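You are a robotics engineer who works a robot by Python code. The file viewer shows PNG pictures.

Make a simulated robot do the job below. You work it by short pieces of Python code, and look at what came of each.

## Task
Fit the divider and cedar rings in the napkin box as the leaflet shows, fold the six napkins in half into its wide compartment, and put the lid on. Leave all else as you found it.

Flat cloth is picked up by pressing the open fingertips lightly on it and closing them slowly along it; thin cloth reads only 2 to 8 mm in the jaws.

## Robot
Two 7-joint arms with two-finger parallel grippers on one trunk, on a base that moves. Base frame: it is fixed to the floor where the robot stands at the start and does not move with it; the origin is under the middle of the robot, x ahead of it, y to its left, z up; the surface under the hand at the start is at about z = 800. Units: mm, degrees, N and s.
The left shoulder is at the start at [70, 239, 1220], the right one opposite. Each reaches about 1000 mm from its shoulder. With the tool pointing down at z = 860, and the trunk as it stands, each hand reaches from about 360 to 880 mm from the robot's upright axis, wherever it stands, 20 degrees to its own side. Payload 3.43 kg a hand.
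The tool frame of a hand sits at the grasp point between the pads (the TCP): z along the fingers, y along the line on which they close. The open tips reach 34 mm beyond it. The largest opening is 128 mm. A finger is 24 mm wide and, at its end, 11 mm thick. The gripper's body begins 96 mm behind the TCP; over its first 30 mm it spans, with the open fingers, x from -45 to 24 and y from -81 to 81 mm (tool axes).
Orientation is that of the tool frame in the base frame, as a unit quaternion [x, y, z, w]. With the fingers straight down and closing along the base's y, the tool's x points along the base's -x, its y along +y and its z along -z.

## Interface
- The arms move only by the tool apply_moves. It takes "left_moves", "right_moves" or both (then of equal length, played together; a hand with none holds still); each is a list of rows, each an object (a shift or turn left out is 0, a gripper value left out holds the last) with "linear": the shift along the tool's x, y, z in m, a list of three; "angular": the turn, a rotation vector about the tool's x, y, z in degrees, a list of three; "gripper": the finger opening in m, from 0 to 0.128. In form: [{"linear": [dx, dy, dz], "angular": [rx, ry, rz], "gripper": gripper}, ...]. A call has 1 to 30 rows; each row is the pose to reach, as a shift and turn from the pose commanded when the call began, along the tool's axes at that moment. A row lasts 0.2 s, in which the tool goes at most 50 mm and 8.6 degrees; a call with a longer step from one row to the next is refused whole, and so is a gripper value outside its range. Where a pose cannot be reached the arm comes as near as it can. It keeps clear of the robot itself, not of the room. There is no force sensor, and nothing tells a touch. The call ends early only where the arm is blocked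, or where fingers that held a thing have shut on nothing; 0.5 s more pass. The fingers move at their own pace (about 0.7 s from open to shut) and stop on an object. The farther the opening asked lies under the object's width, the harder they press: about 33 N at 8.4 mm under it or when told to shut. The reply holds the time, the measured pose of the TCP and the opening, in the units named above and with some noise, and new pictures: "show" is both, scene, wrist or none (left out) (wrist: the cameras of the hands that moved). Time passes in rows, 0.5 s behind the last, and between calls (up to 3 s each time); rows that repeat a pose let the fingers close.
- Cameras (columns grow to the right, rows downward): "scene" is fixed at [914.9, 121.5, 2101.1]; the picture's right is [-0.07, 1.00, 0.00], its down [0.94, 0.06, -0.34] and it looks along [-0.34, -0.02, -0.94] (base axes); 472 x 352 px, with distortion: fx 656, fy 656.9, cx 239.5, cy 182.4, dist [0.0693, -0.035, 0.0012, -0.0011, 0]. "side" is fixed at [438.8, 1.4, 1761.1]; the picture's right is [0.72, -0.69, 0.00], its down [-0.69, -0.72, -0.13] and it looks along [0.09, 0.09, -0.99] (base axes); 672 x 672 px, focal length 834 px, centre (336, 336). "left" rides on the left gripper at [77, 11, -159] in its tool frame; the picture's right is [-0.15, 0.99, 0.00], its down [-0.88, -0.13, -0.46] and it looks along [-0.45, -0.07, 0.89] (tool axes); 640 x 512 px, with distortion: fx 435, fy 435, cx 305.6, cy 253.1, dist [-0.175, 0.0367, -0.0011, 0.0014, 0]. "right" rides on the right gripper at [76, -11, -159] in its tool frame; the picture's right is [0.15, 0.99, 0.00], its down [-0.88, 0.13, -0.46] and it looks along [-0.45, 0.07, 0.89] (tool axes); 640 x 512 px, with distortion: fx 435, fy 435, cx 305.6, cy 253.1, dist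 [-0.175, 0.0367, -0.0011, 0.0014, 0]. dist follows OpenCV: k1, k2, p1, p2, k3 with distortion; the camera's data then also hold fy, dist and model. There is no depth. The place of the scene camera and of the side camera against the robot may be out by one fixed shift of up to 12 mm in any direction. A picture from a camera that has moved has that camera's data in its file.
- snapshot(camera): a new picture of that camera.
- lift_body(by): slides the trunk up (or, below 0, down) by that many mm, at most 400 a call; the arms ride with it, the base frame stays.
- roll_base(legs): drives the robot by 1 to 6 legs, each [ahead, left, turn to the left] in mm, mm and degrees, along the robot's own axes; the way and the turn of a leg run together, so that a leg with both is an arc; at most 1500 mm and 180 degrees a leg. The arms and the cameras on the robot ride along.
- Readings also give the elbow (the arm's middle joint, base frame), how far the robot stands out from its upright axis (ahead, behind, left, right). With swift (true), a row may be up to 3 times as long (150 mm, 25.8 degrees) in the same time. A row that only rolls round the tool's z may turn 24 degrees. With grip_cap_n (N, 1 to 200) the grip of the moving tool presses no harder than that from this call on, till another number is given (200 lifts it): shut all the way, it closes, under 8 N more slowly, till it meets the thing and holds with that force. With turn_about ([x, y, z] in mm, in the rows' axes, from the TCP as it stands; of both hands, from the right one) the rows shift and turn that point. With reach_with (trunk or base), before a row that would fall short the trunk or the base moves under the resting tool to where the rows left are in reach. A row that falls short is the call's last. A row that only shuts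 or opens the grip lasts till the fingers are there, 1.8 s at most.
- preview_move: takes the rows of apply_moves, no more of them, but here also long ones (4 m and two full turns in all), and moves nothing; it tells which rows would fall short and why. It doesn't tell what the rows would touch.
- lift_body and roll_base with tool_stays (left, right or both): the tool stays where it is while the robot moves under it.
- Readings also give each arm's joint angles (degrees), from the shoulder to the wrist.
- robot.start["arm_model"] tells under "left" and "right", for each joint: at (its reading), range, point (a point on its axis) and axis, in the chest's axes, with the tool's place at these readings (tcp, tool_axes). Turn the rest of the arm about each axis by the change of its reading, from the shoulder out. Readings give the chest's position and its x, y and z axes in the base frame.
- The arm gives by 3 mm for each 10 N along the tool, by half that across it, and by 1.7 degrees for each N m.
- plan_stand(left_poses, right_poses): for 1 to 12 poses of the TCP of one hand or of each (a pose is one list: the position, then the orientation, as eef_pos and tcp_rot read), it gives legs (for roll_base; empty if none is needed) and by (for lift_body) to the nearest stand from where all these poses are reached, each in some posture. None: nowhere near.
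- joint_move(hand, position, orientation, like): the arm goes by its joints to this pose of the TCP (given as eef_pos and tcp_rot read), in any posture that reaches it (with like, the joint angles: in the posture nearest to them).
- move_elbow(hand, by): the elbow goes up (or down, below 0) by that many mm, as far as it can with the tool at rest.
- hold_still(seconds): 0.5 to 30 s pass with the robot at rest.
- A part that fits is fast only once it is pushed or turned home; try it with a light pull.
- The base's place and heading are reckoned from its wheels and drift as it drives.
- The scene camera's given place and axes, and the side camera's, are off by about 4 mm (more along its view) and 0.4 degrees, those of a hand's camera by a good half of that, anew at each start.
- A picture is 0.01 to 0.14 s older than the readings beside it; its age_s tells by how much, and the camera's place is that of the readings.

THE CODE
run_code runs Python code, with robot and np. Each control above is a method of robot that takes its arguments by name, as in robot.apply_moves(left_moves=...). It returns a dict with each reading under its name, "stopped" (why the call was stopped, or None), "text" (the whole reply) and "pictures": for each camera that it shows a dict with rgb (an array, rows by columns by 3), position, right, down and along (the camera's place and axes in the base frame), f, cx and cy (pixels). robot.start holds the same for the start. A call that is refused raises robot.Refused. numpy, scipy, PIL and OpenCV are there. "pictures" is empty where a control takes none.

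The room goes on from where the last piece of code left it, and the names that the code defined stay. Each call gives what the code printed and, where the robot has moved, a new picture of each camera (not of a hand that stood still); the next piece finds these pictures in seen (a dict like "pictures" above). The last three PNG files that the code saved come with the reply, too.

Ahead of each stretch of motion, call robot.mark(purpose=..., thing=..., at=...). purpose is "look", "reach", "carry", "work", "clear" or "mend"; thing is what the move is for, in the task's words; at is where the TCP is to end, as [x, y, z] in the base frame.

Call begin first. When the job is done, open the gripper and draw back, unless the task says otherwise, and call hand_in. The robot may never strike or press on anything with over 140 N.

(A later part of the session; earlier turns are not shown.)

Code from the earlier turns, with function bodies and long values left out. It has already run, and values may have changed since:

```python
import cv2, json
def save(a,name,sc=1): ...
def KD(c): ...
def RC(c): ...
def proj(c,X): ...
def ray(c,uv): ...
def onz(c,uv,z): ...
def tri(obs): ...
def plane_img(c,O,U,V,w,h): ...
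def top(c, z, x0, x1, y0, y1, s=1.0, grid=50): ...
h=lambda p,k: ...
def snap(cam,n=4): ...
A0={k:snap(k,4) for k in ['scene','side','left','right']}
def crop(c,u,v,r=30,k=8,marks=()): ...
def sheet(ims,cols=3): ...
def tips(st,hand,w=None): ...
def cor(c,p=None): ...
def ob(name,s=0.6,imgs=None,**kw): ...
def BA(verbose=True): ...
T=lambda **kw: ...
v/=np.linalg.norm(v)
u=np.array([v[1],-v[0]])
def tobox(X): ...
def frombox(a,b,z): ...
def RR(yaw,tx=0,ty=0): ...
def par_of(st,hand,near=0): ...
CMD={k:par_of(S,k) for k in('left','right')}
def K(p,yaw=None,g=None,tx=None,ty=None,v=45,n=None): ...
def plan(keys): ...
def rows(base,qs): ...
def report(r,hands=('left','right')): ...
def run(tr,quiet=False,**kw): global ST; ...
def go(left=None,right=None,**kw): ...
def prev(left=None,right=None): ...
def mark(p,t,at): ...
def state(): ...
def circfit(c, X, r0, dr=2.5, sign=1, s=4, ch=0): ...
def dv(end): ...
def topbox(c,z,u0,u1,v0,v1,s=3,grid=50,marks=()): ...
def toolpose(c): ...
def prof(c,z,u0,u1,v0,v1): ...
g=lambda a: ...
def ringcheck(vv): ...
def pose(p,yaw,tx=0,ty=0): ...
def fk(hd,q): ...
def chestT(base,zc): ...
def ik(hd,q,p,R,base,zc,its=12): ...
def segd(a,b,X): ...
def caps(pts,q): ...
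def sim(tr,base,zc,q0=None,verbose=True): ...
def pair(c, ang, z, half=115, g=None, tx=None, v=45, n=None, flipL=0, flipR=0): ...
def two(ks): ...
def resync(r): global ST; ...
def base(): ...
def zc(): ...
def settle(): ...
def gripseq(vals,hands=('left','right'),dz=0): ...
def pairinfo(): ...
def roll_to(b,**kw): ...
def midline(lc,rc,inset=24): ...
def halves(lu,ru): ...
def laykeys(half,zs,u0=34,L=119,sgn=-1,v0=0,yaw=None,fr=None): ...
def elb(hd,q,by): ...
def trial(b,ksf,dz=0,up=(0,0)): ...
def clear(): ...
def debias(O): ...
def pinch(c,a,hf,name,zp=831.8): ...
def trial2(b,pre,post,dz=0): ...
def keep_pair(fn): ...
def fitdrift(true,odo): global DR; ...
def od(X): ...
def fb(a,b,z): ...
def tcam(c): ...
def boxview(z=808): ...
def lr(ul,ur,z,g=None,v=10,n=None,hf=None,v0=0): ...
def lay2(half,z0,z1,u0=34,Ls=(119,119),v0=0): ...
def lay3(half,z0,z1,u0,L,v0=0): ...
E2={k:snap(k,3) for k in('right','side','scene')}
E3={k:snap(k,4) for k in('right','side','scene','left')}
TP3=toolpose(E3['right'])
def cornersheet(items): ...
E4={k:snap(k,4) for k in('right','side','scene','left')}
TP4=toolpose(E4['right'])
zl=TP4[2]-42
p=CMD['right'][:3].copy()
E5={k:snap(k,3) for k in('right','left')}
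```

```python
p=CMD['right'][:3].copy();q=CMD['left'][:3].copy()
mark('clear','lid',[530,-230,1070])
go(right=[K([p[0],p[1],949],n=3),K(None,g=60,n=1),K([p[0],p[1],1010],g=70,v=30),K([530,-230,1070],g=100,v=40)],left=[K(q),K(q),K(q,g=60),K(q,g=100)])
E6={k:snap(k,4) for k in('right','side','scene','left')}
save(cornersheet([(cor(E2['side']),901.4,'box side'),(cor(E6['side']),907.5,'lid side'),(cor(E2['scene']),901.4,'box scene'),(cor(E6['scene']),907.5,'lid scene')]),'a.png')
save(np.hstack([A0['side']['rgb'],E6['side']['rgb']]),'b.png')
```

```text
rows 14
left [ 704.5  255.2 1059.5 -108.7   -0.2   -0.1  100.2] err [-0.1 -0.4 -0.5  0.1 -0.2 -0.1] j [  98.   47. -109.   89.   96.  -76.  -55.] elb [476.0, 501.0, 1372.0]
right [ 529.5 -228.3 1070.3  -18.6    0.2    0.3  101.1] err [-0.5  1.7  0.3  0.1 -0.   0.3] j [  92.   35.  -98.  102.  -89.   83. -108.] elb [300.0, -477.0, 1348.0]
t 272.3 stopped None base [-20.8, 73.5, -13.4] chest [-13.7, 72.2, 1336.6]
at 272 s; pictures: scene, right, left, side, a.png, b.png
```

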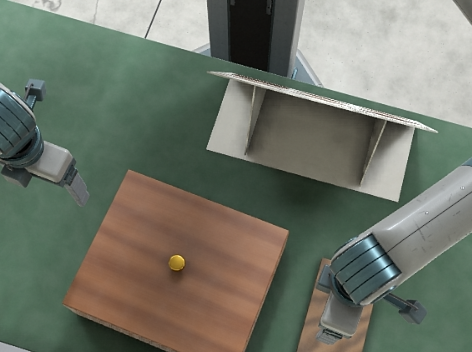

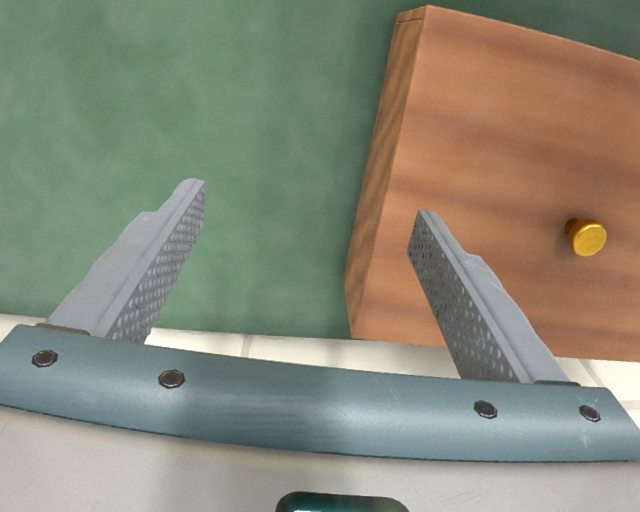

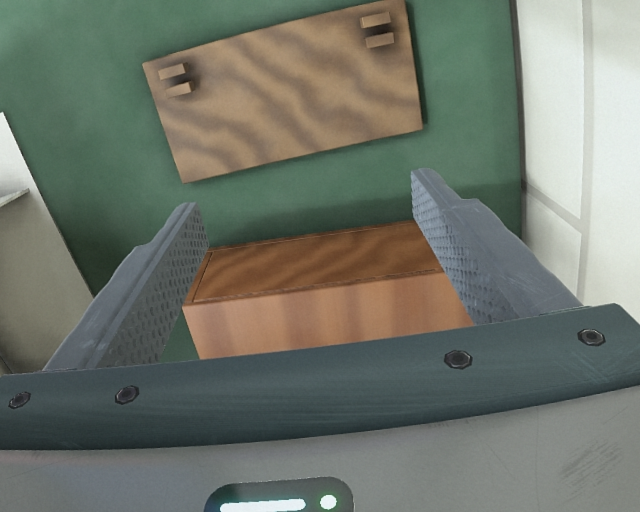

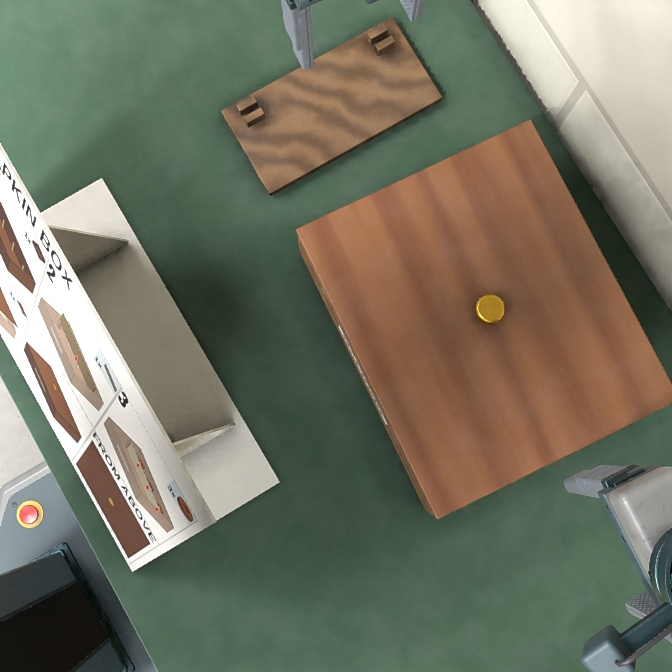

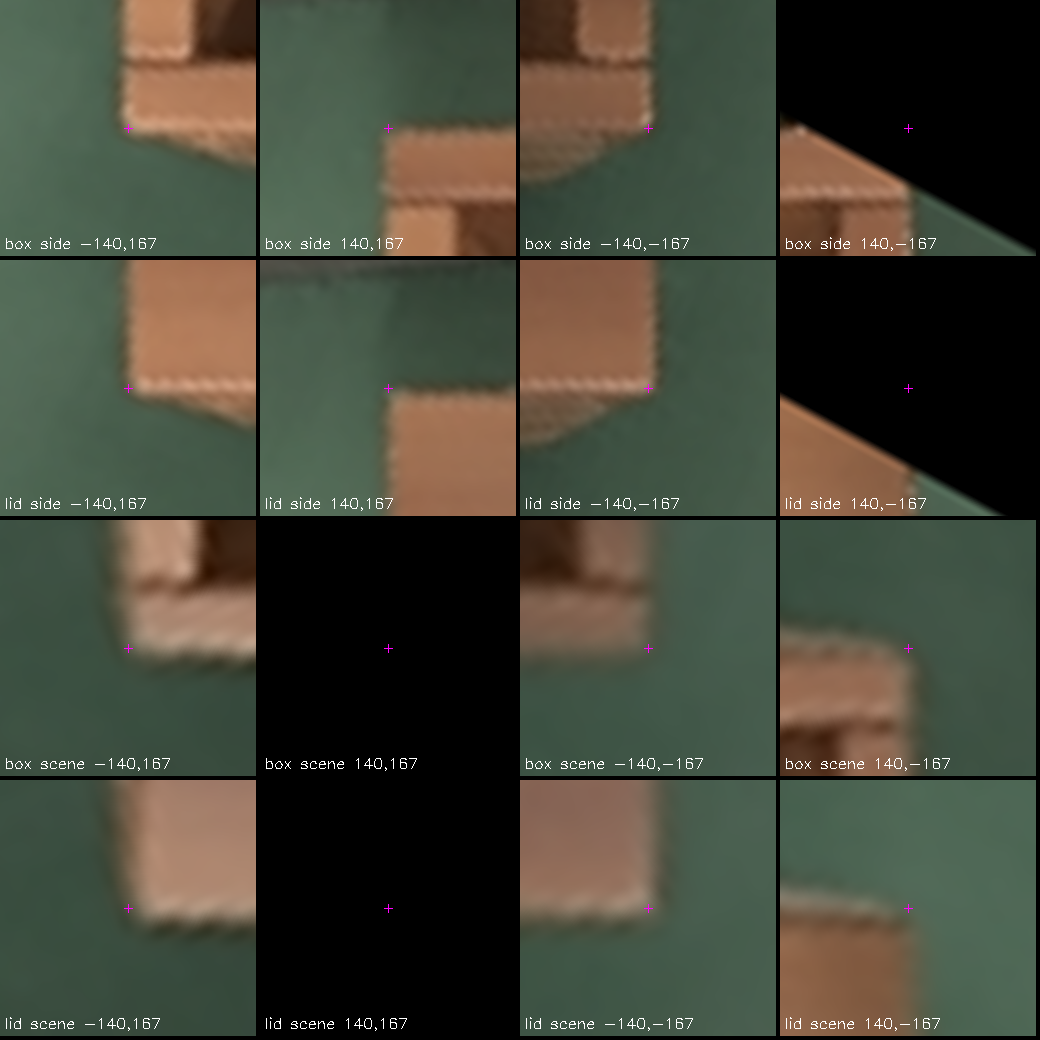

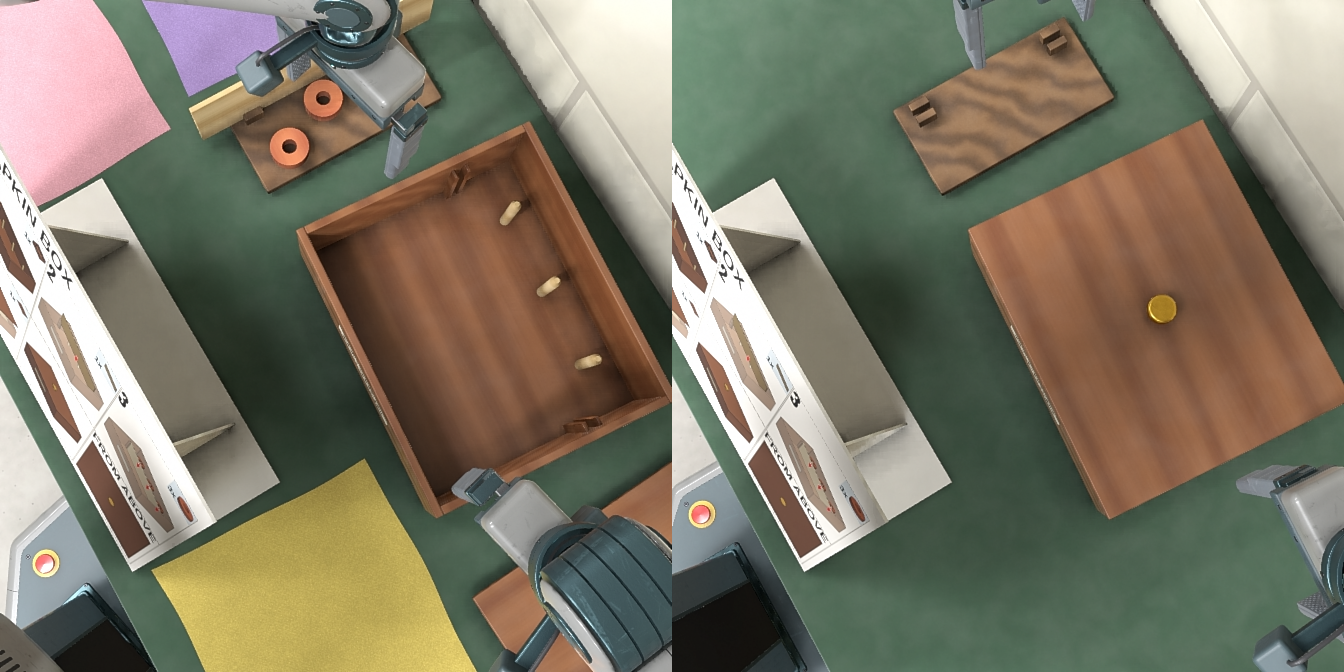

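Request:
hand_in()

```text
Handed in.
```

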